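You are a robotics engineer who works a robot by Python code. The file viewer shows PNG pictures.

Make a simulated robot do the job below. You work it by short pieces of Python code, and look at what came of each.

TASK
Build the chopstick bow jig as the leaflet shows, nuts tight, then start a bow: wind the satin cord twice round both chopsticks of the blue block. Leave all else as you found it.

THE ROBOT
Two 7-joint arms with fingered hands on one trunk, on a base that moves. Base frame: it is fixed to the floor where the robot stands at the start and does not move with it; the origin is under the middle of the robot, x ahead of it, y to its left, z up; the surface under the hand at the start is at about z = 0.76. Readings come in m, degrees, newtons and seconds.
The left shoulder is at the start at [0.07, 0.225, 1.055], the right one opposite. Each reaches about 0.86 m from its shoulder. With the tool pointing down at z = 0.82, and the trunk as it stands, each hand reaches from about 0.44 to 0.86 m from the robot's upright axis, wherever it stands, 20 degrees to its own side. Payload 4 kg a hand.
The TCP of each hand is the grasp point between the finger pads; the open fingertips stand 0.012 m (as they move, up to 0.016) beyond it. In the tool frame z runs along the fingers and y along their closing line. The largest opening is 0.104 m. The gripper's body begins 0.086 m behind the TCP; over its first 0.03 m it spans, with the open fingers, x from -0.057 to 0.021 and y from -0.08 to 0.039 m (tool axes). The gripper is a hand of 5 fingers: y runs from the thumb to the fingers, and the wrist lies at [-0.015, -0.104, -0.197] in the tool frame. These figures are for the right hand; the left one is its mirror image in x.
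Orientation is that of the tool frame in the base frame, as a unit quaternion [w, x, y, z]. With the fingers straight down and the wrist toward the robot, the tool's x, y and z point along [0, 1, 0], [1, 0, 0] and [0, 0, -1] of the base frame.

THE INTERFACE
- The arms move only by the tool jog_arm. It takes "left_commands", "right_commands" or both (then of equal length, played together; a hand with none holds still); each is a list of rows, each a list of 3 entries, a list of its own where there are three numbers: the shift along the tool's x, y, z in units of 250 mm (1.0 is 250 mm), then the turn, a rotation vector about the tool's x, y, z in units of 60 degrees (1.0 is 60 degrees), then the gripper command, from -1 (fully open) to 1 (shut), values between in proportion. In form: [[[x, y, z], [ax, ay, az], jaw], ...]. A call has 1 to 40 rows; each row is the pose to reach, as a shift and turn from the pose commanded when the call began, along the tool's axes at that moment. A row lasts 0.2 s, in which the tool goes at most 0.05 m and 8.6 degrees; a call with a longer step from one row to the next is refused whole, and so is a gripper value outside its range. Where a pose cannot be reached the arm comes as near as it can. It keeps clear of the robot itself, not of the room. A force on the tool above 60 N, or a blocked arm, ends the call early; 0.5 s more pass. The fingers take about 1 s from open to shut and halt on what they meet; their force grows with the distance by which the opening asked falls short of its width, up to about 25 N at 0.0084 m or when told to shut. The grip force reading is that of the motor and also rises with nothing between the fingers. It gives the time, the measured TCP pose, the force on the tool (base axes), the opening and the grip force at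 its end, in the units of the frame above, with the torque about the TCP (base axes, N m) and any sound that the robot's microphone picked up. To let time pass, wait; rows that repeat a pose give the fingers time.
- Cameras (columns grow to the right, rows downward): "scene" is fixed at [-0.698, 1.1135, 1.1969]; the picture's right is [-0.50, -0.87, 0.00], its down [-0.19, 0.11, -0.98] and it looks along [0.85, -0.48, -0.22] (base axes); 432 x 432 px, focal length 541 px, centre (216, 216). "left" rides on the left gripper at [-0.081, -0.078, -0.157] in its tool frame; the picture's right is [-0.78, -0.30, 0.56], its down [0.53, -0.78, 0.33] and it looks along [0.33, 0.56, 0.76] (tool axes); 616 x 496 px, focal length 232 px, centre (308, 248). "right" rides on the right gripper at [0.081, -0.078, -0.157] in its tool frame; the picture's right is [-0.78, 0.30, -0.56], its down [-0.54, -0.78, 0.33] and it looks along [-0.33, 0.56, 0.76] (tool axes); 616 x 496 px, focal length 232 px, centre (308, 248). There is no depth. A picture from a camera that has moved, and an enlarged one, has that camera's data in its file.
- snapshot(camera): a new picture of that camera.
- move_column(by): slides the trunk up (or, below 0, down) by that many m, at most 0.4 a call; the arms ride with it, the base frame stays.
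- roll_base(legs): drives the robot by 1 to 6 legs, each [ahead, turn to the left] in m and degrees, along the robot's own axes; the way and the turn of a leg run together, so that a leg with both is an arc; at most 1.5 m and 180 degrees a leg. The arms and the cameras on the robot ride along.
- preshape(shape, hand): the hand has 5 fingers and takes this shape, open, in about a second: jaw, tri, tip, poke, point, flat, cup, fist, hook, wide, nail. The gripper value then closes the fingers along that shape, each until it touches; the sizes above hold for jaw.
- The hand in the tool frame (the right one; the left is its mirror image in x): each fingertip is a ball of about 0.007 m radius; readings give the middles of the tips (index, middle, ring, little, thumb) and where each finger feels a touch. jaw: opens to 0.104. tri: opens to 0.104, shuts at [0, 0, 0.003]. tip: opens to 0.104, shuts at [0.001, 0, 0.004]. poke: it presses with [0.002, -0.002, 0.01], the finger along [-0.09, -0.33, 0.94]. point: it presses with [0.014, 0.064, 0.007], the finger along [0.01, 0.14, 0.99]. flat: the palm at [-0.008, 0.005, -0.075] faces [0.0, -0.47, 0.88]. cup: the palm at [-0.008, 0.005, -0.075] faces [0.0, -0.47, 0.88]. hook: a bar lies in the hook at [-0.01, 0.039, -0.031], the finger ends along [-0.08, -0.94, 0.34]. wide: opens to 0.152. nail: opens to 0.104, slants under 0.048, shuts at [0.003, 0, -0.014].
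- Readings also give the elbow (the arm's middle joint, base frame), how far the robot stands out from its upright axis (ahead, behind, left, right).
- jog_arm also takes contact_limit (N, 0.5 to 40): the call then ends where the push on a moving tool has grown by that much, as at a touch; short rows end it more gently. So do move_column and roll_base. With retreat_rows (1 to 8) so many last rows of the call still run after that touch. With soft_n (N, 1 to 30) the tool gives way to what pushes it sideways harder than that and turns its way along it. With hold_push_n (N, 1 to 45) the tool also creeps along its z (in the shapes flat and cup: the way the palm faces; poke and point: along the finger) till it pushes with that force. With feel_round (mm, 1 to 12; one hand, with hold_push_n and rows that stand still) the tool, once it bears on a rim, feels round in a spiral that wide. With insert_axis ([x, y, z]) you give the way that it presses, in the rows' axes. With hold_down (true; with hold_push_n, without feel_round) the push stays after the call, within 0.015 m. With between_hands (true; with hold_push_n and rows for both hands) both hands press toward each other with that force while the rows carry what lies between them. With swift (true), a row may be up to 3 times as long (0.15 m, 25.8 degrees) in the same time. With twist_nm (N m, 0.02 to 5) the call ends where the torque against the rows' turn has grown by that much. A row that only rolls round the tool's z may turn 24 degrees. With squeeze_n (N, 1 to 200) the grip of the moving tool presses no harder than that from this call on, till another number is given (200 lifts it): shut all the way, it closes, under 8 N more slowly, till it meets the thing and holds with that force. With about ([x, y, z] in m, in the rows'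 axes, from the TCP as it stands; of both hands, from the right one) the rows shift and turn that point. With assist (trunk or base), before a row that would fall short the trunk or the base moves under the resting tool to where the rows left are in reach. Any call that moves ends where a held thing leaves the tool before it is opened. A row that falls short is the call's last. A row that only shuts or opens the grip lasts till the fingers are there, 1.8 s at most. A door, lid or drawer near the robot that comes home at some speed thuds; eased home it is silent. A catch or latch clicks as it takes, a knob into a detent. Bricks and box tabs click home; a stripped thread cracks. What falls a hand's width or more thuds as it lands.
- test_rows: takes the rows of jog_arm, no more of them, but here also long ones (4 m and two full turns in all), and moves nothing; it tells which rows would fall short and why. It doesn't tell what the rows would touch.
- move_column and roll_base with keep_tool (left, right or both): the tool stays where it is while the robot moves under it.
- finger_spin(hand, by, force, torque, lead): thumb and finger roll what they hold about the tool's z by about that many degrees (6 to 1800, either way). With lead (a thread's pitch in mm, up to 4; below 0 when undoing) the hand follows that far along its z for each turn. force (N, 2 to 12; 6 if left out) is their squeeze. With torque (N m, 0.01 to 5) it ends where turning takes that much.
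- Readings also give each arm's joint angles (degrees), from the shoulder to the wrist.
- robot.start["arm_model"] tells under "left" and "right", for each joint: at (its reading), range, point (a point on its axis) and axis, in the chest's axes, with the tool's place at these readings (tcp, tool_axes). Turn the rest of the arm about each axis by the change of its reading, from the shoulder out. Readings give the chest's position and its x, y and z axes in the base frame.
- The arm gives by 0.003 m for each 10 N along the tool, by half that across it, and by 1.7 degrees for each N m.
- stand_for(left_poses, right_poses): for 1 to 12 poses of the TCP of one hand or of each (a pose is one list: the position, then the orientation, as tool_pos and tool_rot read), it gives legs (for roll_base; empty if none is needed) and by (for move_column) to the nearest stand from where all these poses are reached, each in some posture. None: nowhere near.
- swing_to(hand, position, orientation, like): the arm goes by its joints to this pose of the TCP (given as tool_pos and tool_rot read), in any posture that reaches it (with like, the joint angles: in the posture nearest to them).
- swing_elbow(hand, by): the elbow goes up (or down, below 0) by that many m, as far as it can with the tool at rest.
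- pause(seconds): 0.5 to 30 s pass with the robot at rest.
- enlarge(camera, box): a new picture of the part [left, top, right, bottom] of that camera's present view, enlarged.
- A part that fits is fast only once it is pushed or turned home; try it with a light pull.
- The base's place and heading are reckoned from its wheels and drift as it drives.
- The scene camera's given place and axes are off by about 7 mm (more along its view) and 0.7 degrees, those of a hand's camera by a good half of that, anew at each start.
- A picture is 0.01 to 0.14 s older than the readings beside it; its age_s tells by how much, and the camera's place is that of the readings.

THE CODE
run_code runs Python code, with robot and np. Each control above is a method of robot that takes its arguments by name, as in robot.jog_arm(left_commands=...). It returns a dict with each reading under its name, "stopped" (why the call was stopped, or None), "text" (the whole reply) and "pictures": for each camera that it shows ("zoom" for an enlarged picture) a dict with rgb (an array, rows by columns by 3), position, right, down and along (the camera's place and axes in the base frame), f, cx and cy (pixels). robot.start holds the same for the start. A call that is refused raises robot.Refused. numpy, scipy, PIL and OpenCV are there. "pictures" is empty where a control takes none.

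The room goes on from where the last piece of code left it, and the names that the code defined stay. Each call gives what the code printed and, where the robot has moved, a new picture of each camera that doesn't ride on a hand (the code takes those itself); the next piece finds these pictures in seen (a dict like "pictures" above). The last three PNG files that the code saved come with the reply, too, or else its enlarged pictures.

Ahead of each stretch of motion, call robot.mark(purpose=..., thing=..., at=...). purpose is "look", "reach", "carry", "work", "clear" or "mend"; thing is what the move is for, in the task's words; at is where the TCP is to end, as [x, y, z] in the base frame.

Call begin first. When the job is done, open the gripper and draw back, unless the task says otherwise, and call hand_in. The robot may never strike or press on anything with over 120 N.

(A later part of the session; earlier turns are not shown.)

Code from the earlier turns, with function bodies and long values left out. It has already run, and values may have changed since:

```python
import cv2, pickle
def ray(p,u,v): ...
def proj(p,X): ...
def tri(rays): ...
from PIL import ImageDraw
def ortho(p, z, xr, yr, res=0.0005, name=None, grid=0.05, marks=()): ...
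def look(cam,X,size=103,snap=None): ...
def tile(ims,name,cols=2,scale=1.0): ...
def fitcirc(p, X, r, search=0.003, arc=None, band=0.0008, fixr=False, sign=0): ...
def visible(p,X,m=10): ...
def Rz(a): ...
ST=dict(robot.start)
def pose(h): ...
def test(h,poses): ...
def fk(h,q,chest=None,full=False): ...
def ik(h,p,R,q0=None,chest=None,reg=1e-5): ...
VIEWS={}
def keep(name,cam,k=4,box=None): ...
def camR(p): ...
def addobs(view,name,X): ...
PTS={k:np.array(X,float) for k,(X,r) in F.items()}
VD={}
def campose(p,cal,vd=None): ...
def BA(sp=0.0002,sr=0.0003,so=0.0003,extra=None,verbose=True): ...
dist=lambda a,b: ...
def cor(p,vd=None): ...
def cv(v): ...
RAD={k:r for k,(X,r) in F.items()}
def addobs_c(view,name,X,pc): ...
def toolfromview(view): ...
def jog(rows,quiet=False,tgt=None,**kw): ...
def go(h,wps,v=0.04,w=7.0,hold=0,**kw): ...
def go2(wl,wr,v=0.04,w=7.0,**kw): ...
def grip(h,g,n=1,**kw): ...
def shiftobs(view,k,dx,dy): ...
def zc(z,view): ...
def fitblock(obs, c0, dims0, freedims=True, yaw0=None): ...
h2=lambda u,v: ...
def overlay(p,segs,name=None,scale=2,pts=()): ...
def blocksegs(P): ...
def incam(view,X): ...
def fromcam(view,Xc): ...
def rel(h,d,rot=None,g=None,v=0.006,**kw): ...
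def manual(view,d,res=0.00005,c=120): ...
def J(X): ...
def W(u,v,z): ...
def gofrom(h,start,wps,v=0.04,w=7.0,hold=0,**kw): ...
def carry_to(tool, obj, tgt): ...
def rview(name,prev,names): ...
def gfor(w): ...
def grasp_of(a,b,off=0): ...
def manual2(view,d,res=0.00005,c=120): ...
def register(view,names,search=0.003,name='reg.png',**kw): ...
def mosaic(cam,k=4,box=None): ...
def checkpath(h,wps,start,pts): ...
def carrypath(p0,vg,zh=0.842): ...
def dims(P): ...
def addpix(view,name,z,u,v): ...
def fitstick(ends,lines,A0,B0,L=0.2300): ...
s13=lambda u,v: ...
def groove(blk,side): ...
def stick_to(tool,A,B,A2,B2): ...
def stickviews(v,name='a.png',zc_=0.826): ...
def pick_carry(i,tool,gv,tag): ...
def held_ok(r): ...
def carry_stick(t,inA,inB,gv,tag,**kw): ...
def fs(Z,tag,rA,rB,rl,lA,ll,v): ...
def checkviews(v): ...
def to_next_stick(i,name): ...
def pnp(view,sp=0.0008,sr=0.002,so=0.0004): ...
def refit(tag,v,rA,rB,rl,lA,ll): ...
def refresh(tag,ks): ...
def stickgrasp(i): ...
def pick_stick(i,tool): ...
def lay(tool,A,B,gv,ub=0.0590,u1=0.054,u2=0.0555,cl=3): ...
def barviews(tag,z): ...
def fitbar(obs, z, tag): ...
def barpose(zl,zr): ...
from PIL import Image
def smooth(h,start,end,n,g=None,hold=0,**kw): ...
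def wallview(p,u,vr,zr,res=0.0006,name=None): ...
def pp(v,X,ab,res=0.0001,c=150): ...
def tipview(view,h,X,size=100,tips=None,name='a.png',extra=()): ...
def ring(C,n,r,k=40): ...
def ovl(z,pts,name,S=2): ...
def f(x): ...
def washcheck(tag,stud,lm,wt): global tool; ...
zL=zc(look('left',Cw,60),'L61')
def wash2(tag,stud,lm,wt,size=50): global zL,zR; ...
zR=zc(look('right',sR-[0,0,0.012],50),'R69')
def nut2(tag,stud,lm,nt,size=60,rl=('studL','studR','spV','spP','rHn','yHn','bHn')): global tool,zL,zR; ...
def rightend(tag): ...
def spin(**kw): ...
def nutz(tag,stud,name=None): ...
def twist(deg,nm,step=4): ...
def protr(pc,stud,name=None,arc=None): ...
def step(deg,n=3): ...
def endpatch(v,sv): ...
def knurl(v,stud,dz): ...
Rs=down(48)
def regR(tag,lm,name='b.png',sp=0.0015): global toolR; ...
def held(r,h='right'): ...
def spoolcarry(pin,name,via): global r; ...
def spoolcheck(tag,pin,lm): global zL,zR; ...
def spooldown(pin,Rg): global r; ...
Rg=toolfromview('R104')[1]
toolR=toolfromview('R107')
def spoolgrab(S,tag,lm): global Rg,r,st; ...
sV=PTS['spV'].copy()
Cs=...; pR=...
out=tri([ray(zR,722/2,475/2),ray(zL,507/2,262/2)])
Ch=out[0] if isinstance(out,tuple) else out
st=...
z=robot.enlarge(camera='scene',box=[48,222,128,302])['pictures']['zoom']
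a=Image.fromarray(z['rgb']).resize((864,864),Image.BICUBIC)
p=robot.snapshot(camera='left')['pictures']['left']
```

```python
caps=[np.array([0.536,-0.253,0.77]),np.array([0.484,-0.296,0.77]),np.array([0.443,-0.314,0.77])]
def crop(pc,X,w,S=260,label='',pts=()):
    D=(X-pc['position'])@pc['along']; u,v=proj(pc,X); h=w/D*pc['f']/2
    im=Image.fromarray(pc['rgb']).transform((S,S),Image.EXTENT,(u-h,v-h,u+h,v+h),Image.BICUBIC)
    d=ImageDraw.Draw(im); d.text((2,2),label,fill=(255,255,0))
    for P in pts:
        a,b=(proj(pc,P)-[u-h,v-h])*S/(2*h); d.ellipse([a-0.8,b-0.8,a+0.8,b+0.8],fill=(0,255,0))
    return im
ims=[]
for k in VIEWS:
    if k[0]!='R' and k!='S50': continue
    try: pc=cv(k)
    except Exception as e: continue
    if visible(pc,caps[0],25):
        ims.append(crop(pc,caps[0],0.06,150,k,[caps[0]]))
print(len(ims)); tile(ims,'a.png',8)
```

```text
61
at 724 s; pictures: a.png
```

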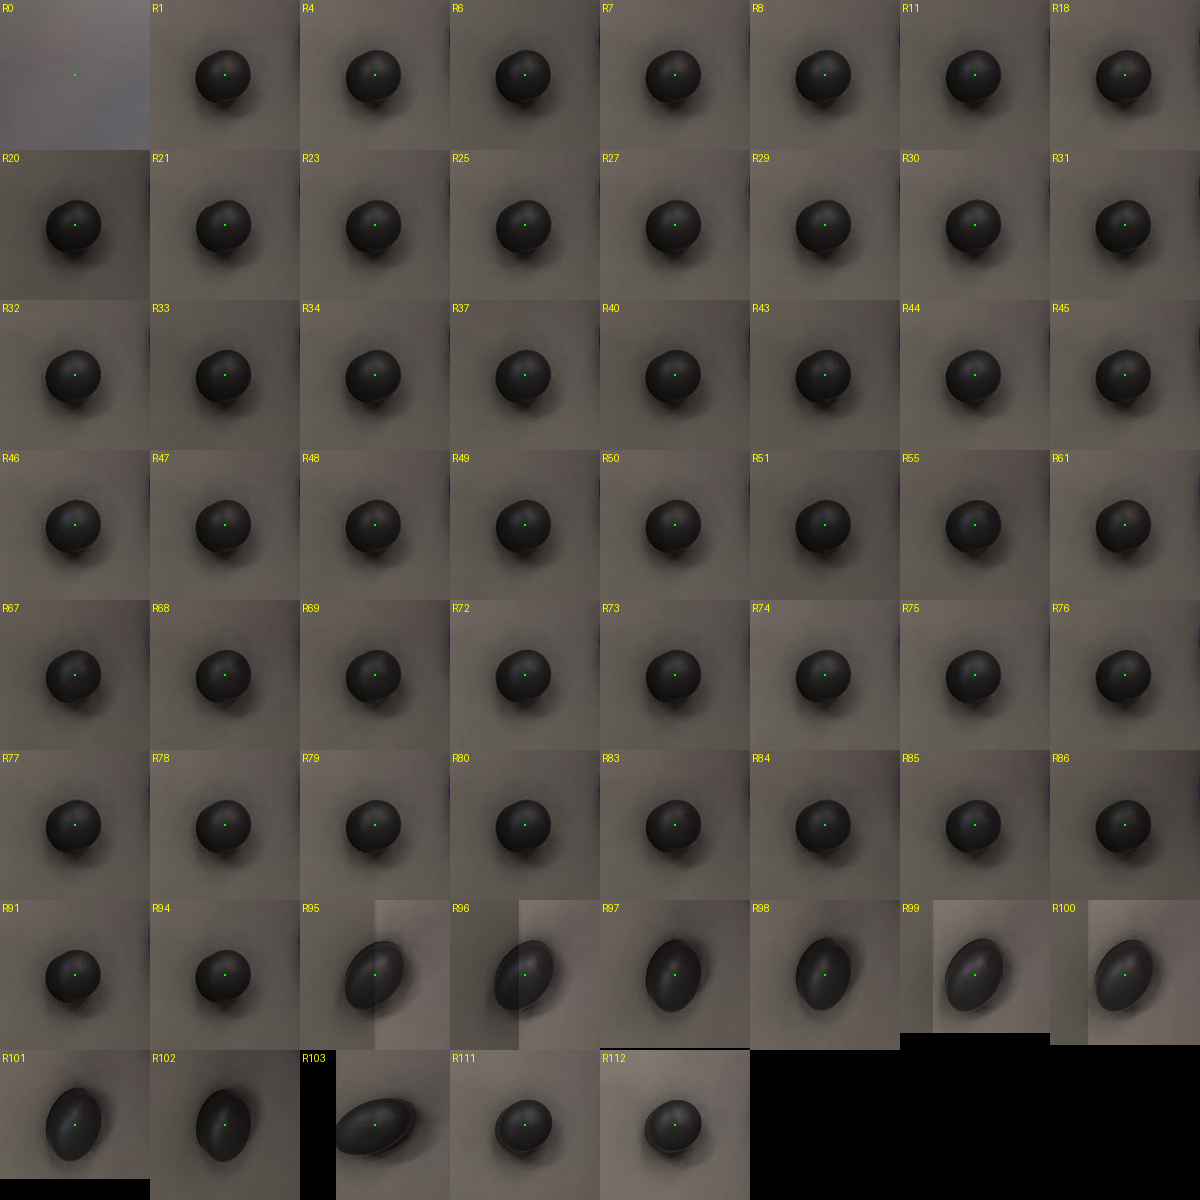

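```python
def vcam(pc,X,w,S=260):
    a=X-pc['position']; D=np.linalg.norm(a); a=a/D
    rt=np.cross(a,[0,0,1.]); rt/=np.linalg.norm(rt); dn=np.cross(a,rt)
    f=S*D/w
    q={'position':pc['position'],'right':rt,'down':dn,'along':a,'f':f,'cx':S/2,'cy':S/2}
    uu,vv=np.meshgrid(np.arange(S)+0.5,np.arange(S)+0.5)
    P=pc['position']+D*(a+((uu-S/2)/f)[...,None]*rt+((vv-S/2)/f)[...,None]*dn)
    uv=proj(pc,P).astype(np.float32)
    q['rgb']=cv2.remap(pc['rgb'],uv[...,0]-0.5,uv[...,1]-0.5,cv2.INTER_CUBIC)
    return q
def vshow(q,pts=(),label='',gain=1.0):
    im=Image.fromarray(np.clip(q['rgb'].astype(float)*gain,0,255).astype(np.uint8)); d=ImageDraw.Draw(im); d.text((2,2),label,fill=(255,255,0))
    for P in pts:
        a,b=proj(q,P); d.ellipse([a-0.8,b-0.8,a+0.8,b+0.8],fill=(0,255,0))
    return im
ims=[]
for c in caps:
  L=[]
  for k in VIEWS:
    try: pc=cv(k)
    except Exception as e: continue
    if visible(pc,c,15):
        a=c-pc['position']; D=np.linalg.norm(a); el=np.degrees(np.arcsin(-a[2]/D))
        L.append((el,D,k))
  L.sort(); print([(round(e),round(D,2),k) for e,D,k in L[:40]])
for k in ['R103','R102','R99','R111','R112','R94']:
    pc=cv(k); ims.append(vshow(vcam(pc,caps[0],0.04,300),[caps[0]],k,1.8))
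zS=look('scene',caps[0],72); 
for c in caps: ims.append(vshow(vcam(zS,c,0.06,300),[c],'scene',1.3))
tile(ims,'a.png',3)
```

```text
[(27, np.float64(0.48), 'L21'), (27, np.float64(0.56), 'L89'), (28, np.float64(0.49), 'L20'), (28, np.float64(0.46), 'L6'), (28, np.float64(0.51), 'L93'), (29, np.float64(0.51), 'L94'), (29, np.float64(0.46), 'L5'), (29, np.float64(0.47), 'L23'), (29, np.float64(0.47), 'L7'), (29, np.float64(0.47), 'L8'), (30, np.float64(0.5), 'L92'), (30, np.float64(0.46), 'L25'), (30, np.float64(0.5), 'L62'), (30, np.float64(0.49), 'L76'), (30, np.float64(0.47), 'L4'), (30, np.float64(0.49), 'L75'), (31, np.float64(0.49), 'L74'), (31, np.float64(0.5), 'L61'), (31, np.float64(0.48), 'L80'), (31, np.float64(0.48), 'L79'), (31, np.float64(0.5), 'L73'), (31, np.float64(0.5), 'L60'), (32, np.float64(0.49), 'L78'), (33, np.float64(0.42), 'L27'), (33, np.float64(0.51), 'L72'), (33, np.float64(0.38), 'L30'), (34, np.float64(0.4), 'L11'), (36, np.float64(0.39), 'L29'), (36, np.float64(0.46), 'L90'), (37, np.float64(0.35), 'L33'), (40, np.float64(0.36), 'L32'), (43, np.float64(0.33), 'L18'), (44, np.float64(0.32), 'L37'), (46, np.float64(0.5), 'R0'), (58, np.float64(0.29), 'R102'), (60, np.float64(0.28), 'L87'), (60, np.float64(0.28), 'R97'), (61, np.float64(0.28), 'R98'), (62, np.float64(0.28), 'R101'), (62, np.float64(0.28), 'L69')]
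[(25, np.float64(0.6), 'L89'), (25, np.float64(0.51), 'L21'), (26, np.float64(0.49), 'L6'), (26, np.float64(0.52), 'L20'), (26, np.float64(0.55), 'L93'), (26, np.float64(0.55), 'L94'), (27, np.float64(0.51), 'L7'), (27, np.float64(0.5), 'L5'), (27, np.float64(0.5), 'L8'), (27, np.float64(0.54), 'L92'), (28, np.float64(0.49), 'L23'), (28, np.float64(0.53), 'L62'), (28, np.float64(0.5), 'L4'), (28, np.float64(0.49), 'L25'), (28, np.float64(0.54), 'L61'), (29, np.float64(0.53), 'L73'), (29, np.float64(0.54), 'L60'), (31, np.float64(0.54), 'L72'), (31, np.float64(0.45), 'L27'), (31, np.float64(0.43), 'L11'), (31, np.float64(0.41), 'L30'), (33, np.float64(0.42), 'L29'), (34, np.float64(0.37), 'L33'), (37, np.float64(0.38), 'L32'), (38, np.float64(0.36), 'L18'), (41, np.float64(0.34), 'L37'), (44, np.float64(0.52), 'R0'), (52, np.float64(0.31), 'L87'), (54, np.float64(0.3), 'L69'), (55, np.float64(0.31), 'L85'), (55, np.float64(0.31), 'L84'), (55, np.float64(0.31), 'L68'), (56, np.float64(0.31), 'L67'), (56, np.float64(0.32), 'L55'), (57, np.float64(0.33), 'L83'), (61, np.float64(0.28), 'L86'), (73, np.float64(0.35), 'R78'), (73, np.float64(0.35), 'R67'), (73, np.float64(0.35), 'R94'), (73, np.float64(0.35), 'R79')]
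[(24, np.float64(0.62), 'L89'), (25, np.float64(0.52), 'L21'), (25, np.float64(0.51), 'L6'), (25, np.float64(0.57), 'L93'), (25, np.float64(0.57), 'L94'), (26, np.float64(0.53), 'L20'), (26, np.float64(0.53), 'L7'), (26, np.float64(0.52), 'L5'), (26, np.float64(0.52), 'L8'), (27, np.float64(0.52), 'L4'), (27, np.float64(0.5), 'L25'), (27, np.float64(0.5), 'L23'), (29, np.float64(0.46), 'L11'), (30, np.float64(0.46), 'L27'), (30, np.float64(0.42), 'L30'), (32, np.float64(0.43), 'L29'), (33, np.float64(0.39), 'L33'), (35, np.float64(0.38), 'L18'), (36, np.float64(0.39), 'L32'), (40, np.float64(0.35), 'L37'), (44, np.float64(0.52), 'R0'), (48, np.float64(0.33), 'L87'), (50, np.float64(0.32), 'L69'), (50, np.float64(0.32), 'L85'), (51, np.float64(0.33), 'L84'), (51, np.float64(0.33), 'L68'), (52, np.float64(0.33), 'L67'), (52, np.float64(0.34), 'L55'), (53, np.float64(0.34), 'L83'), (71, np.float64(0.22), 'R111'), (77, np.float64(0.35), 'R78'), (77, np.float64(0.35), 'R94'), (77, np.float64(0.35), 'R91'), (77, np.float64(0.35), 'R79'), (77, np.float64(0.35), 'R67'), (77, np.float64(0.35), 'R74'), (77, np.float64(0.35), 'R61'), (77, np.float64(0.35), 'R80'), (77, np.float64(0.35), 'R75'), (77, np.float64(0.35), 'R72')]
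at 724 s; pictures: a.png
```

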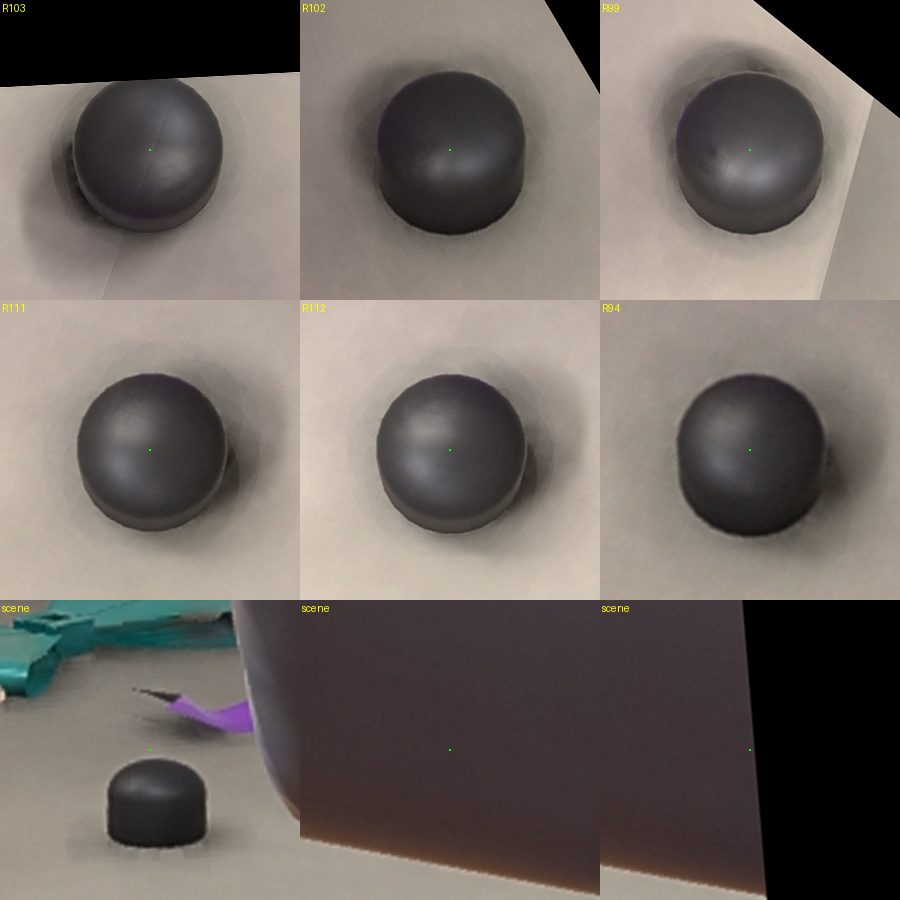

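```python
from scipy.optimize import least_squares
from scipy.ndimage import map_coordinates, gaussian_filter
def cappts(B,r=0.0099,hc=0.0095,hd=0.0062,n=(0,0,1.)):
    n=np.array(n,float); n/=np.linalg.norm(n)
    e1=np.cross(n,[0,1,0]); e1/=np.linalg.norm(e1); e2=np.cross(n,e1)
    th=np.radians(np.arange(0,360,6)); ci=np.cos(th)[:,None]*e1+np.sin(th)[:,None]*e2
    P=[B+r*ci]
    for ph in np.radians(np.arange(0,91,9)): P.append(B+r*np.cos(ph)*ci+(hc+hd*np.sin(ph))*n)
    return np.vstack(P)
def capedge(pc,X,w=0.04,S=300,angs=None,rr=(0.005,0.016)):
    q=vcam(pc,X,w,S); g=gaussian_filter(q['rgb'].astype(float).mean(2),1.0)
    E=[]
    for a in np.radians(np.arange(0,360,6) if angs is None else angs):
        t=np.arange(rr[0],rr[1],w/S/2)*S/w
        u=S/2+t*np.cos(a); v=S/2+t*np.sin(a)
        pr=np.log(map_coordinates(g,[v-0.5,u-0.5],order=1)+8); d=np.gradient(pr); i=int(np.argmax(d))
        E.append((u[i],v[i]))
    return q,np.array(E)
def sdist(q,E,P):
    uv=proj(q,P); a=np.radians(np.arange(0,360,3)); Dn=np.stack([np.cos(a),np.sin(a)],1)
    hsup=(uv@Dn.T).max(0)
    return (E@Dn.T-hsup).max(1)
obs=[capedge(cv(k),caps[0]) for k in ['R111','R112','R99','R102','R94','L33','L30','L29','L23','L5']]
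def res(x):
    out=[]
    for i,(q,E) in enumerate(obs):
        out.append(sdist(q,E+x[4+2*i:6+2*i]*1.0,cappts(np.array([x[0],x[1],0.762]),x[2],x[3],x[-1])))
    out.append(x[4:-1]*0.3)
    return np.concatenate(out)
x0=np.r_[0.536,-0.253,0.0099,0.0095,np.zeros(2*len(obs)),0.006]
s=least_squares(res,x0,loss='soft_l1',f_scale=1.0,x_scale=np.r_[[1e-3]*4,np.ones(2*len(obs)),1e-3]); print(s.x)
x=s.x; ims=[]
for i,(q,E) in enumerate(obs):
    im=vshow(q,cappts(np.array([x[0],x[1],0.762]),x[2],x[3],x[-1])[::3],gain=1.6); d=ImageDraw.Draw(im)
    for e in E: d.point(tuple(e),fill=(255,0,0))
    ims.append(im)
tile(ims,'a.png',4)
ortho(cv('R94'),0.765,(0.36,0.66),(-0.45,-0.12),0.0004,'b.png',marks=caps)
```

```text
[  0.5366  -0.2551   0.0098   0.0087  15.0856  -0.2296  15.6434  -0.9402  -0.6237 -10.59    -5.1276  -4.4147  14.9092   0.8293   2.4081  -0.8138
  -0.2857   1.0581  -0.2935  -1.0148   1.573    2.3043  -3.714    2.0439   0.0059]
at 724 s; pictures: a.png, b.png
```

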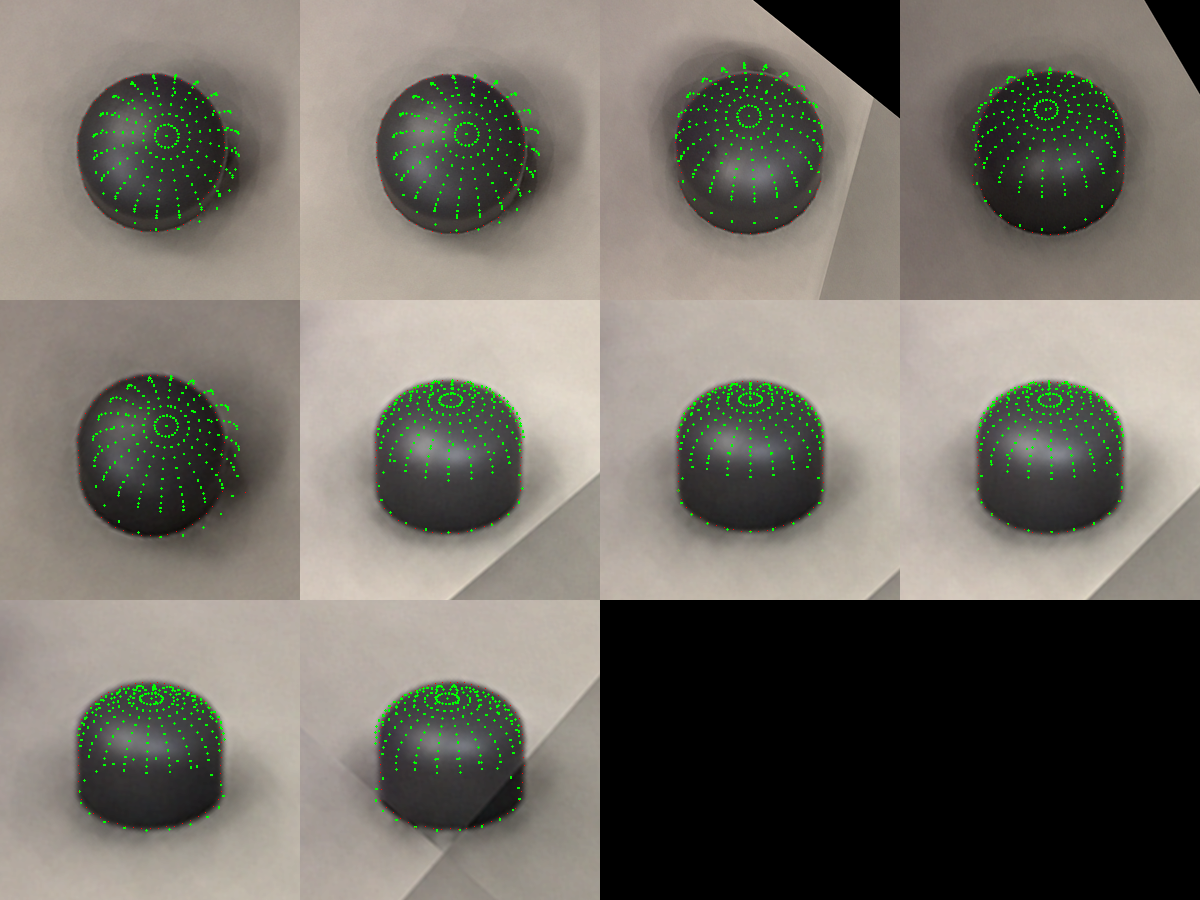

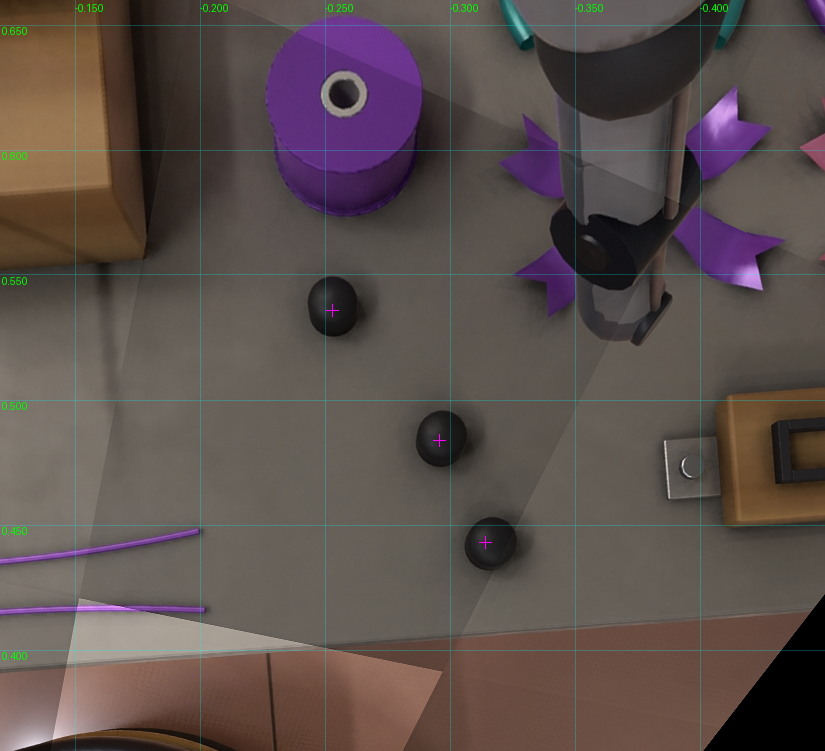

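```python
TZ=0.763
CAP=dict(r=0.0098,hc=0.0087,hd=0.0059)
def capfit(pc,B0,z=None,angs=None,w=0.04,n=(0,0,1.)):
    B=np.array(B0,float)
    for it in range(2):
        q,E=capedge(pc,B+np.array(n)*0.007,w=w,angs=angs,rr=(0.006,0.0145))
        s=least_squares(lambda x:sdist(q,E,cappts(np.array([x[0],x[1],B[2]]),n=n,**CAP)),B[:2],loss='cauchy',f_scale=1.0,x_scale=1e-3)
        B=np.array([s.x[0],s.x[1],B[2]])
    e=sdist(q,E,cappts(B,n=n,**CAP))
    return B,float(np.median(abs(e))),q
capB=[]
for c in caps:
    Bs=[capfit(cv(k),[c[0],c[1],TZ])[:2] for k in ['R111','R94']]; print(Bs); capB.append(Bs[0][0])
robot.mark(purpose='clear',thing='purple spool',at=[0.764,-0.101,0.85])
r=grip('right',gfor(0.072))
p=pose('right')[0]
r=go('right',[(p+[0,0,0.045],None,None,0.015)])
c=capB[0]
robot.mark(purpose='reach',thing='cap',at=[float(c[0]),float(c[1]),TZ+0.011])
r=go('right',[((0.735,-0.17,0.885),None,gfor(0.06),0.04),((0.63,-0.25,0.875),None,gfor(0.045),0.045),(c+[0.012,0,0.06],None,gfor(0.036),0.04),(c+[0,0,0.036],Rs,gfor(0.036),0.015)])
keep('R114','right'); VD['R114']=np.zeros(6)
Image.fromarray(VIEWS['R114']['rgb']).resize((1232,992)).save('a.png')
```

```text
[(array([ 0.5361, -0.2532,  0.763 ]), 0.32206319324292565), (array([ 0.5361, -0.2532,  0.763 ]), 0.6657653563903381)]
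[(array([ 0.4837, -0.2961,  0.763 ]), 0.32643769879105144), (array([ 0.4837, -0.2961,  0.763 ]), 0.5421586245520444)]
[(array([ 0.4421, -0.3158,  0.763 ]), 0.9869627425633709), (array([ 0.4421, -0.3156,  0.763 ]), 0.5782154339185865)]
t=725.3 right: pos [ 0.7641 -0.1006  0.7974] yaw 48.06 z [ 0.0056 -0.0021 -1.    ] F [-0.9, -0.7, 0.1] T [0.0, 0.03, 0.04] w 0.0747 g 0.1 stop None
    left_mean force: [0.12, -0.07, -0.12] | right_mean force: [-0.1, -0.11, 0.33] | right joints allow a turn about the tool's z of: [130.0, -40.0]
    meas-cmd mm [ 0.1  0.2 -0.5] deg [0. 0. 0.]
t=726.6 right: pos [ 0.7637 -0.0998  0.8418] yaw 48.06 z [ 0.0056 -0.0021 -1.    ] F [0.1, -0.1, -0.5] T [0.01, -0.01, 0.0] w 0.0747 g 0.2 stop None
    right joints allow a turn about the tool's z of: [130.0, -40.0]
    meas-cmd mm [-0.4  0.8 -0.6] deg [0. 0. 0.]
t=729.2 right: pos [ 0.5344 -0.2515  0.7996] yaw 47.91 z [ 0.0026  0.0011 -1.    ] F [0.2, -0.5, 0.3] T [0.01, 0.0, 0.05] w 0.0374 g 0.0 stop None
    right joints allow a turn about the tool's z of: [150.0, -180.0]
    meas-cmd mm [-1.7  1.7  0.6] deg [ 0.07 -0.15 -0.09]
at 729 s; pictures: scene, a.png
```

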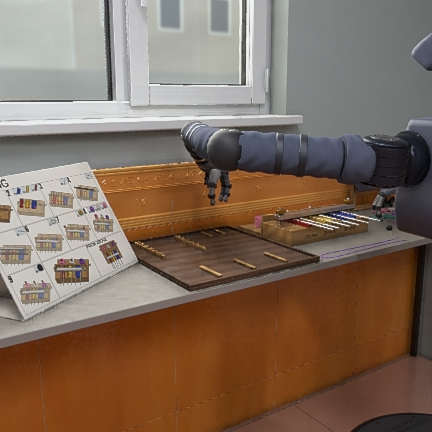

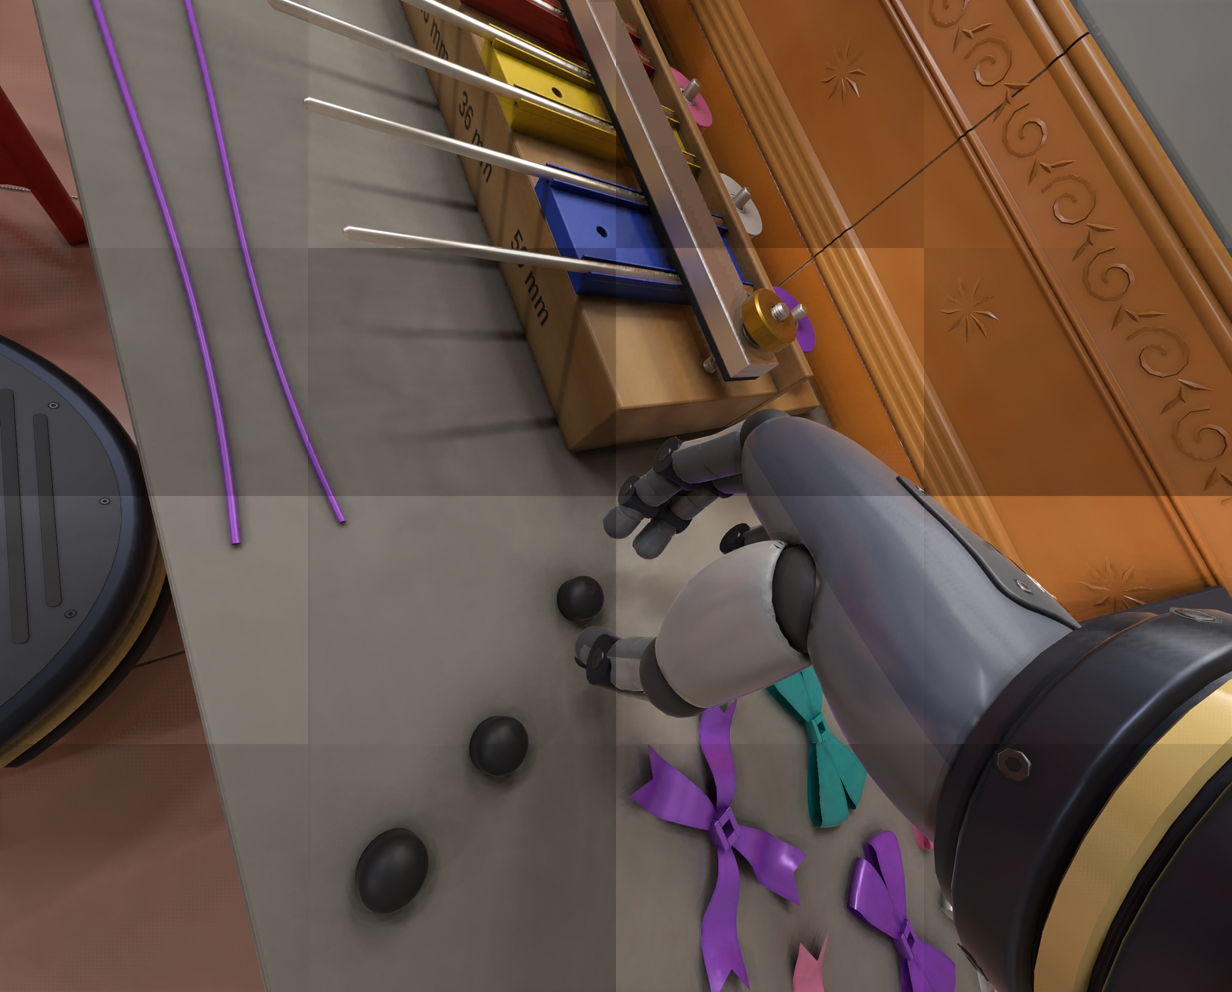

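```python
register('R114',['studR','bHn','yHn'],name='b.png',sp=0.0015,sr=0.0021); toolR=toolfromview('R114'); print(toolR[0],pose('right')[0],toolR[1][:,2])
for c in capB: print(capfit(cv('R114'),c)[:2])
print(ST['right_fingertips'])
B=capfit(cv('R114'),capB[0])[0]
tipview('R114','right',B+[0,0,0.015],120,extra=cappts(B,**CAP)[::4])
```

```text
R114 vd [ 0.2   1.17  1.64  0.52  0.2  -0.9 ] res {'studR': 0.4, 'bHn': 1.0, 'yHn': 0.5}
[ 0.5343 -0.2523  0.8012] [ 0.5344 -0.2515  0.7996] [ 0.0012  0.0006 -1.    ]
(array([ 0.5361, -0.2532,  0.763 ]), 0.3403471134978062)
(array([ 0.4836, -0.2961,  0.763 ]), 0.3627233139631727)
(array([ 0.442 , -0.3157,  0.763 ]), 0.2946447317761596)
[[0.0088, 0.0259, 0.0038], [-0.009, 0.0259, 0.0044], [-0.0256, -0.0064, -0.0558], [-0.0372, -0.0084, -0.0607], [0.0, -0.0265, 0.0031]]
at 729 s; pictures: b.png, a.png
```

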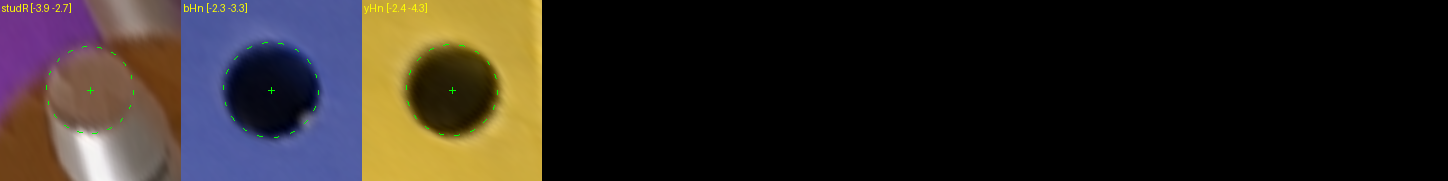

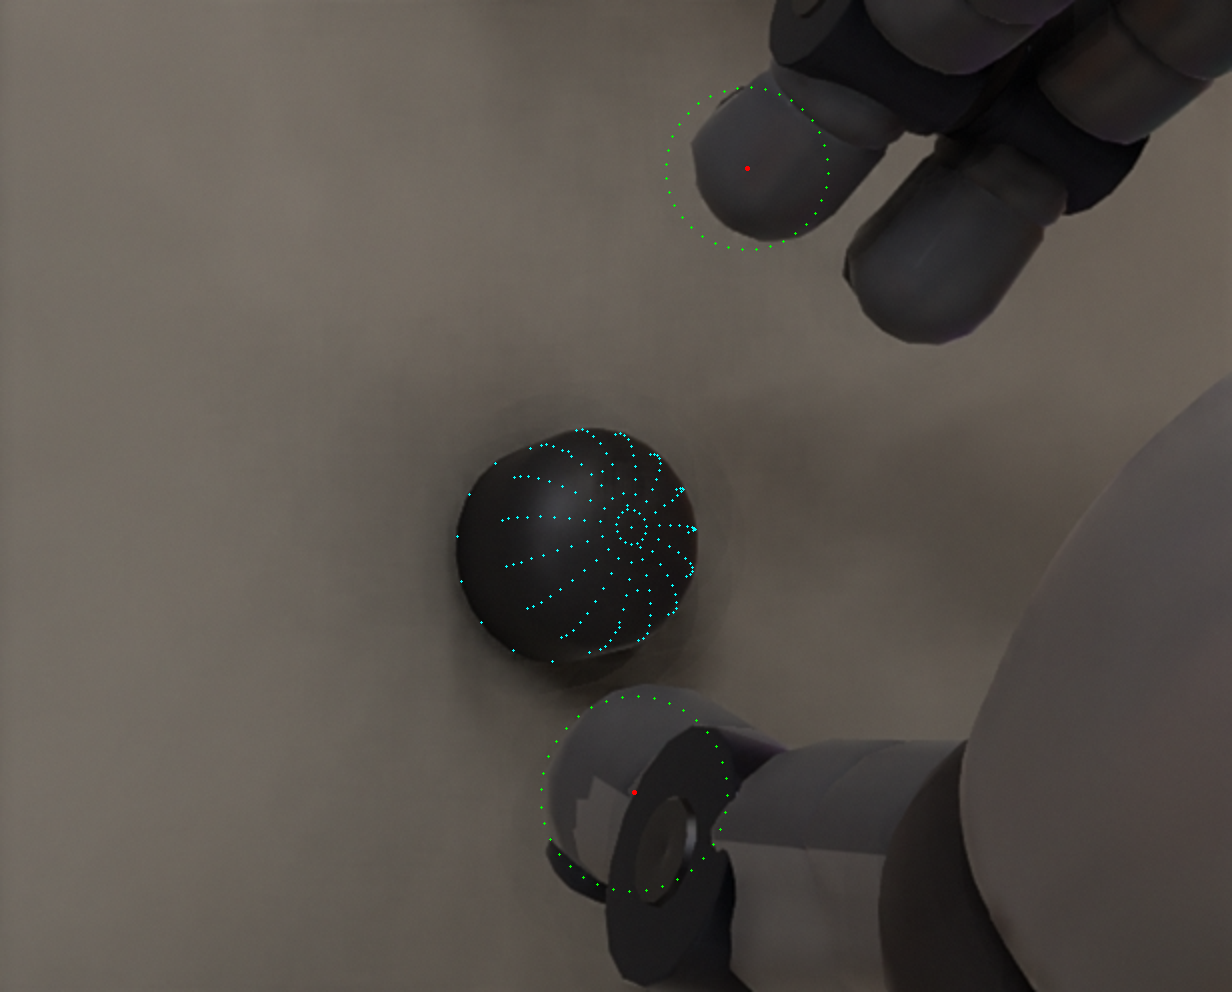

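```python
tg=B+[0,0,0.0098]+Rs@np.array([0,0.001,0])
r=gofrom('right',toolR,[(tg+[0,0,0.016],Rs,None,0.008),(tg+[0,0,0.004],Rs,None,0.005),(tg,Rs,None,0.002)],contact_limit=2)
print(pose('right')[0]-tg)
r=grip('right',1.0,n=1,squeeze_n=8)
regR('115',['studR','bHn','yHn'],name=None)
print(ST['right_fingertips'])
tipview('R115','right',B+[0,0,0.007],80,extra=cappts(B,**CAP)[::4])
```

```text
t=731.0 right: pos [ 0.5364 -0.2515  0.7725] yaw 47.91 z [ 0.0033  0.003  -1.    ] F [0.2, -0.2, 1.7] T [-0.05, 0.01, 0.0] w 0.0374 g 0.1 stop None
    right_touch: [-, -, -, -, [0.0034, -0.0318, 0.0123]] | right joints allow a turn about the tool's z of: [150.0, -180.0]
    meas-cmd mm [-2.1  1.9  1.9] deg [ 0.21 -0.26 -0.14]
[-0.0004  0.0009 -0.0003]
t=732.5 right: pos [ 0.5362 -0.2515  0.7727] yaw 48.06 z [-0.006   0.0066 -1.    ] F [-0.5, 0.2, 0.8] T [-0.03, 0.01, 0.0] w 0.0106 g 6.1 stop None
    left_mean force: [-0.09, 0.07, -0.06] | right_mean force: [-0.11, 0.01, 0.93] | right_touch: [[0.0073, 0.0089, 0.0042], [-0.0045, 0.0085, 0.0045], -, -, [0.0011, -0.0099, 0.0039]] | right joints allow a turn about the tool's z of: [150.0, -180.0]
    meas-cmd mm [-2.3  1.9  2.1] deg [0.41 0.28 0.  ]
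R115 vd [ 1.06  0.52  0.65 -0.34  0.29 -1.67] res {'studR': 0.3, 'bHn': 0.9, 'yHn': 0.5}
toolR [ 0.5383 -0.252   0.7731] read [ 0.5362 -0.2515  0.7727] 47.96 [-0.0076  0.0038 -1.    ]
[[0.0085, 0.0131, 0.0036], [-0.0092, 0.0108, 0.0037], [-0.0241, -0.0075, -0.0572], [-0.0355, -0.0075, -0.0631], [0.0, -0.0156, 0.0035]]
at 733 s; pictures: scene, a.png
```

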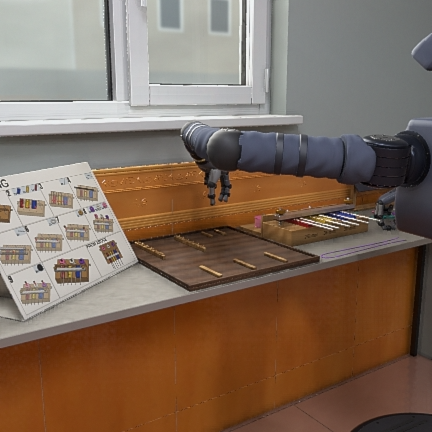

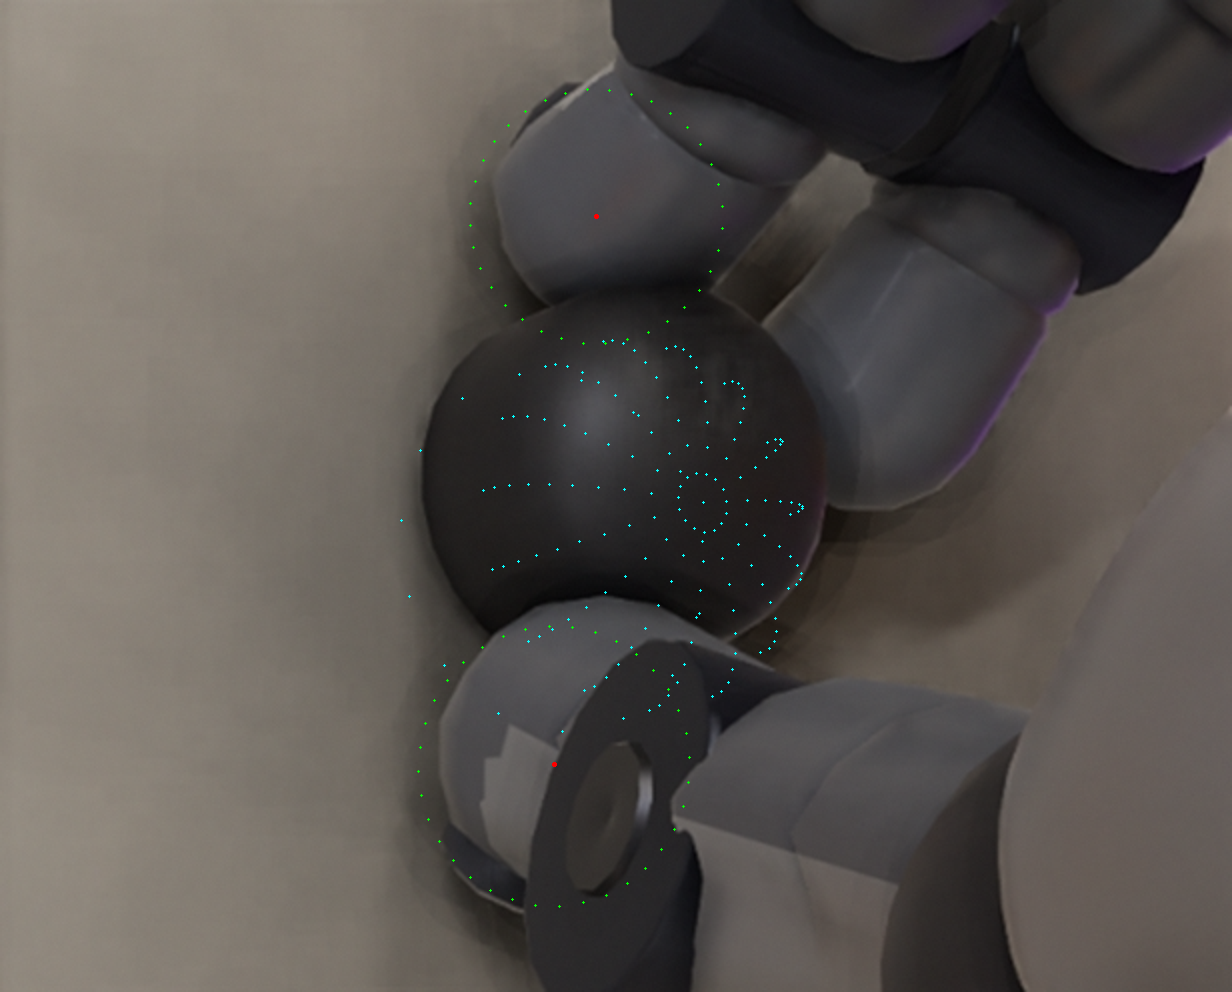

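```python
Bg,e,q=capfit(cv('R115'),B+[0.002,0.002,0]); print(Bg,e)
ct=toolR[1].T@(Bg-toolR[0]); Rg=toolR[1]; print('cap base in tool',ct)
def capcarry(pin,via):
    global r
    robot.mark(purpose='carry',thing='cap',at=[float(pin[0]),float(pin[1]),0.818])
    hov=pin+[0,0,0.007]-toolR[1]@ct
    r=gofrom('right',toolR,[(toolR[0]+[0,0,0.016],None,None,0.008)]+via+[(hov+[0.001,-0.015,0.025],None,None,0.035),(hov,None,None,0.012)])
    print(r.get('right_touch'))
def capcheck(tag,pin,lm):
    global zL,zR,Cb
    regR(tag,lm,name=None)
    Cb=toolR[0]+toolR[1]@ct; print('cap base-pin',np.round((Cb-pin)*1000,2))
    pts=np.vstack([cappts(Cb,**CAP)[:120:2],cappts(Cb,**CAP)[120::7],ring(pin,[0,0,1],0.004,20),ring(np.array([pin[0],pin[1],0.8065]),[0,0,1],0.0083,30),ring(np.array([pin[0],pin[1],0.8065]),[0,0,1],0.0289,60)])
    zR=zc(look('right',Cb-[0,0,0.004],103),'R'+tag); ovl(zR,pts,'a.png')
    keep('L'+tag,'left'); VD['L'+tag]=np.zeros(6); register('L'+tag,['rHn','yHn','yHf','studL'],name=None,sp=0.002,sr=0.002)
    zL=zc(look('left',Cb-[0,0,0.004],70),'L'+tag); ovl(zL,pts,'b.png')
    return Cb
pL=PTS['pinL']
if held(r):
    capcarry(pL,[((0.56,-0.25,0.85),None,None,0.035),((0.66,-0.17,0.905),None,None,0.045),((0.735,0.0,0.885),None,None,0.045)])
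    capcheck('116',pL,['rHf','yHf','rHn','yHn','studL'])
```

```text
[ 0.5385 -0.2504  0.763 ] 1.1202334848078266
cap base in tool [0.0008 0.0013 0.0101]
t=736.8 right: pos [0.7453 0.1059 0.8348] yaw 48.06 z [-0.0037  0.0014 -1.    ] F [-1.1, 0.9, 0.9] T [-0.02, 0.01, -0.02] w 0.0086 g 5.9 stop None
    right_touch: [[0.0068, 0.009, 0.0036], [-0.0058, 0.0079, 0.0041], -, -, [0.0003, -0.009, 0.0029]] | right joints allow a turn about the tool's z of: [70.0, -20.0]
    meas-cmd mm [ 0.5 -0.9  1.6] deg [0.11 0.15 0.  ]
[[0.0068, 0.009, 0.0036], [-0.0058, 0.0079, 0.0041], None, None, [0.0003, -0.009, 0.0029]]
R116 vd [ 0.95  0.93  0.13  0.9  -1.44  2.03] res {'rHf': 0.4, 'studL': 0.3}
toolR [0.7466 0.1078 0.8353] read [0.7453 0.1059 0.8348] 48.27 [-0.0048  0.0024 -1.    ]
cap base-pin [1.09 0.22 6.4 ]
L116 vd [ 1.66  1.07  0.56 -0.21  0.05  0.81] res {'rHn': 0.6, 'yHn': 0.7, 'yHf': 0.5, 'studL': 0.2}
at 737 s; pictures: scene, a.png, b.png
```

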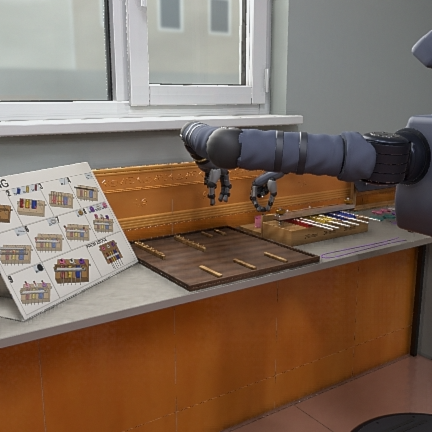

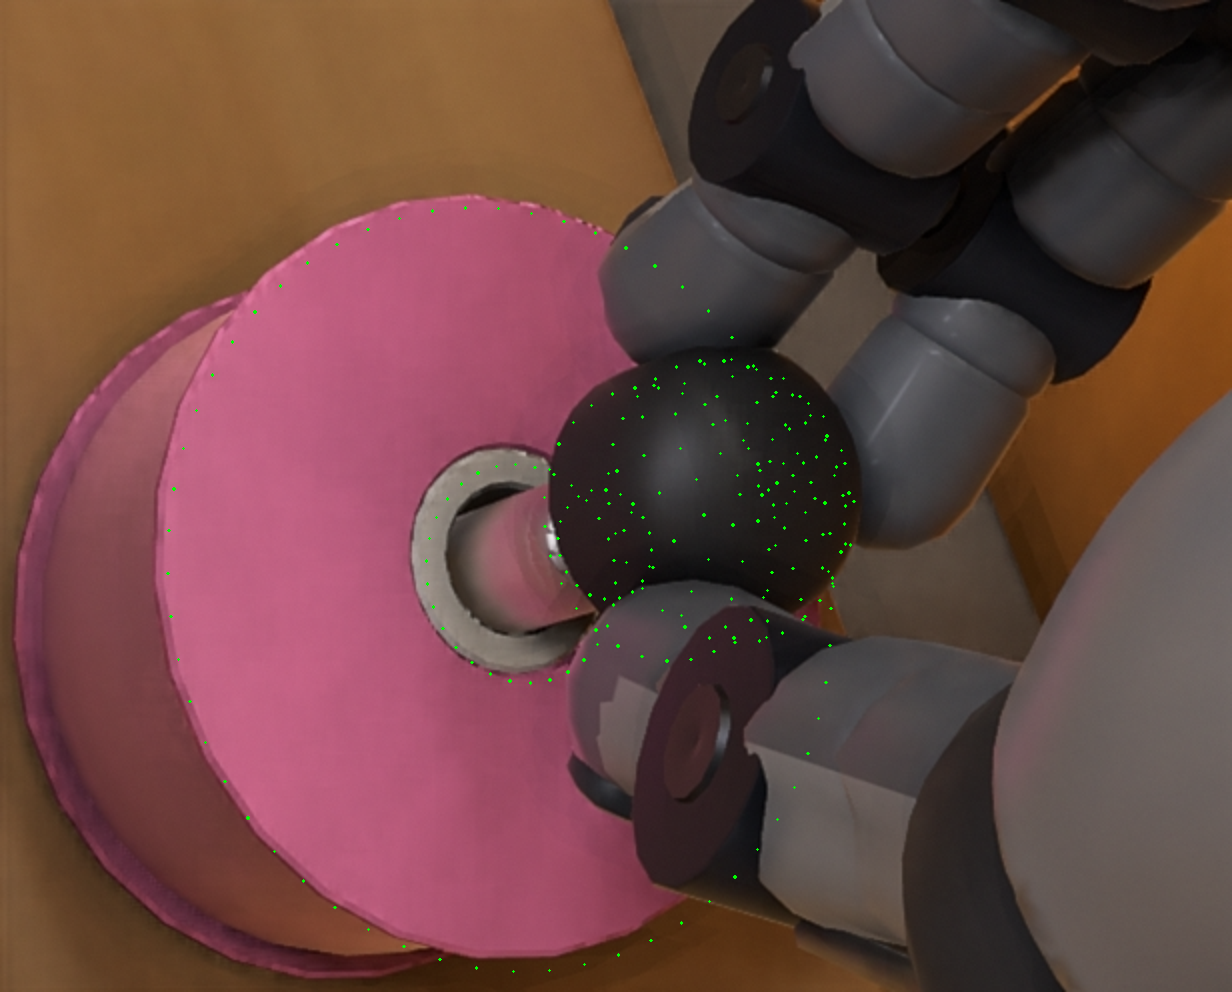

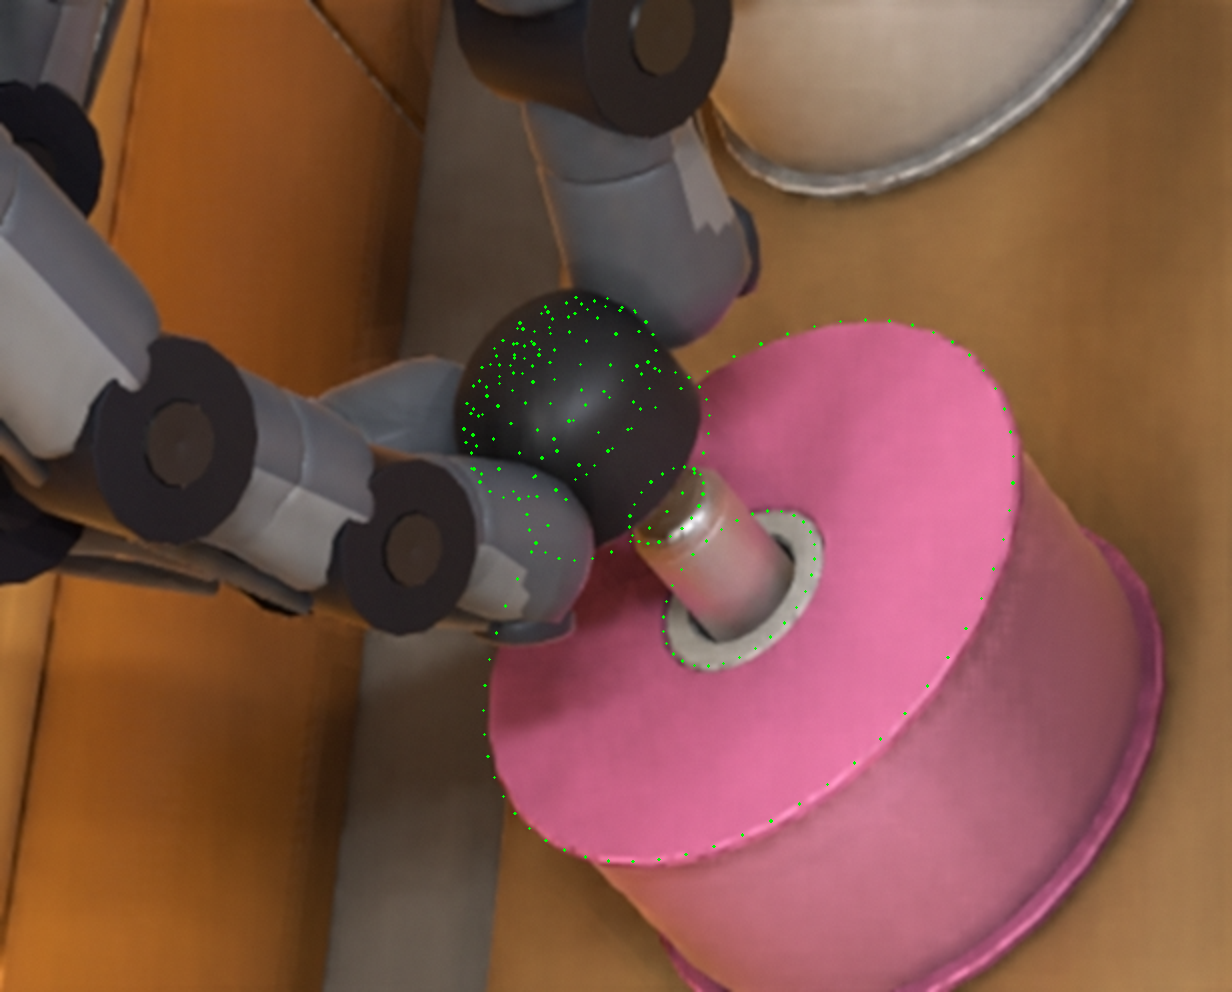

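```python
def capedges(pc,X,w=0.04,S=320,rr=(0.0075,0.0135)):
    q=vcam(pc,X,w,S); g=gaussian_filter(q['rgb'].astype(float).max(2),1.0); E=[]
    for a in np.radians(np.arange(0,360,4)):
        t=np.arange(rr[0],rr[1],w/S/2)*S/w; u=S/2+t*np.cos(a); v=S/2+t*np.sin(a)
        pr=map_coordinates(g,[v-0.5,u-0.5],order=1); d=np.gradient(np.log(pr+15)); i=int(np.argmax(d))
        if 2<i<len(t)-3 and d[i]>0.02: E.append((u[i],v[i]))
    return q,np.array(E)
def capfit2(pcs,B0,tilt=True,name='c.png'):
    x=np.r_[B0,0,0]
    for it in range(2):
        O=[capedges(pc,x[:3]+[0,0,0.0072]) for pc in pcs]
        f=lambda x:np.concatenate([sdist(q,E,cappts(x[:3],n=(x[3],x[4],1),**CAP)) for q,E in O]+[x[3:]*(20 if tilt else 1e4)])
        s=least_squares(f,x,loss='cauchy',f_scale=0.8,x_scale=[1e-3]*3+[0.05]*2); x=s.x
    ims=[]
    for q,E in O:
        P=cappts(x[:3],n=(x[3],x[4],1),**CAP); im=vshow(q,(),gain=1.5); d=ImageDraw.Draw(im)
        hull=cv2.convexHull(proj(q,P).astype(np.float32))[:,0]
        for e in hull: d.point(tuple(e),fill=(0,255,0))
        for e in E: d.point(tuple(e),fill=(255,0,0))
        ims.append(im.resize((640,640),Image.BICUBIC))
    if name: tile(ims,name,2)
    return x[:3],x[3:]
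SZ=0.8065
for k,p_ in [('tP',PTS['pinL']),('tW',PTS['pinM']),('tV',PTS['pinR'])]:
    pc=cv('L116'); C,rr,e=fitcirc(pc,np.array([p_[0],p_[1],SZ]),0.0289,search=0.003,band=0.0008); 
    C2,rr2,e2=fitcirc(pc,np.array([p_[0],p_[1],SZ]),0.0083,search=0.002,band=0.0005); print(k,(C-p_)*1000,rr,e,(C2-p_)*1000,rr2,e2)
    if k=='tP': PTS[k]=C; RAD[k]=rr
pc=cv('R116'); C,rr,e=fitcirc(pc,PTS['tP'],0.0289,search=0.003,band=0.0008); print((C-PTS['tP'])*1000,rr,e)
addobs_c('R116','tP',C,pc); pnp('R116',sp=0.0015,sr=0.0021); toolR=toolfromview('R116'); print(toolR[0],pose('right')[0])
Cb2,tl_=capfit2([zc(look('right',Cb,103),'R116'),zc(look('left',Cb,70),'L116')],toolR[0]+toolR[1]@ct); print((Cb2-pL)*1000,np.degrees(tl_),toolR[1].T@(Cb2-toolR[0]))
```

```text
tP [ -0.6924   0.5715 -12.2826] 0.02891582007339412 4.93985956946722e-05 [ -0.7714   0.549  -12.2826] 0.008508055285792914 6.676791391246244e-05
tW [  0.7854  -0.3674 -12.382 ] 0.029306616997614453 9.434590632692905e-05 [  1.1051  -0.3806 -12.382 ] 0.008207443770888303 0.00011879566619511425
tV [  0.6183  -0.4419 -12.3938] 0.029403432306784064 0.00023665206232579956 [  0.2011  -0.4547 -12.3938] 0.008653973966241608 9.538454927154449e-05
[0.0046 0.6211 0.    ] 0.028828375629712563 4.641746312945895e-05
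R116 vd [ 0.57  1.02 -0.01 -0.04 -3.53 -1.01] res {'rHf': 2.5, 'studL': 1.2, 'tP': 2.4}
[0.7465 0.1074 0.8354] [0.7453 0.1059 0.8348]
[0.9134 0.8791 8.1512] [-0.3742 -0.2846] [0.0016 0.002  0.0085]
at 737 s; pictures: c.png
```

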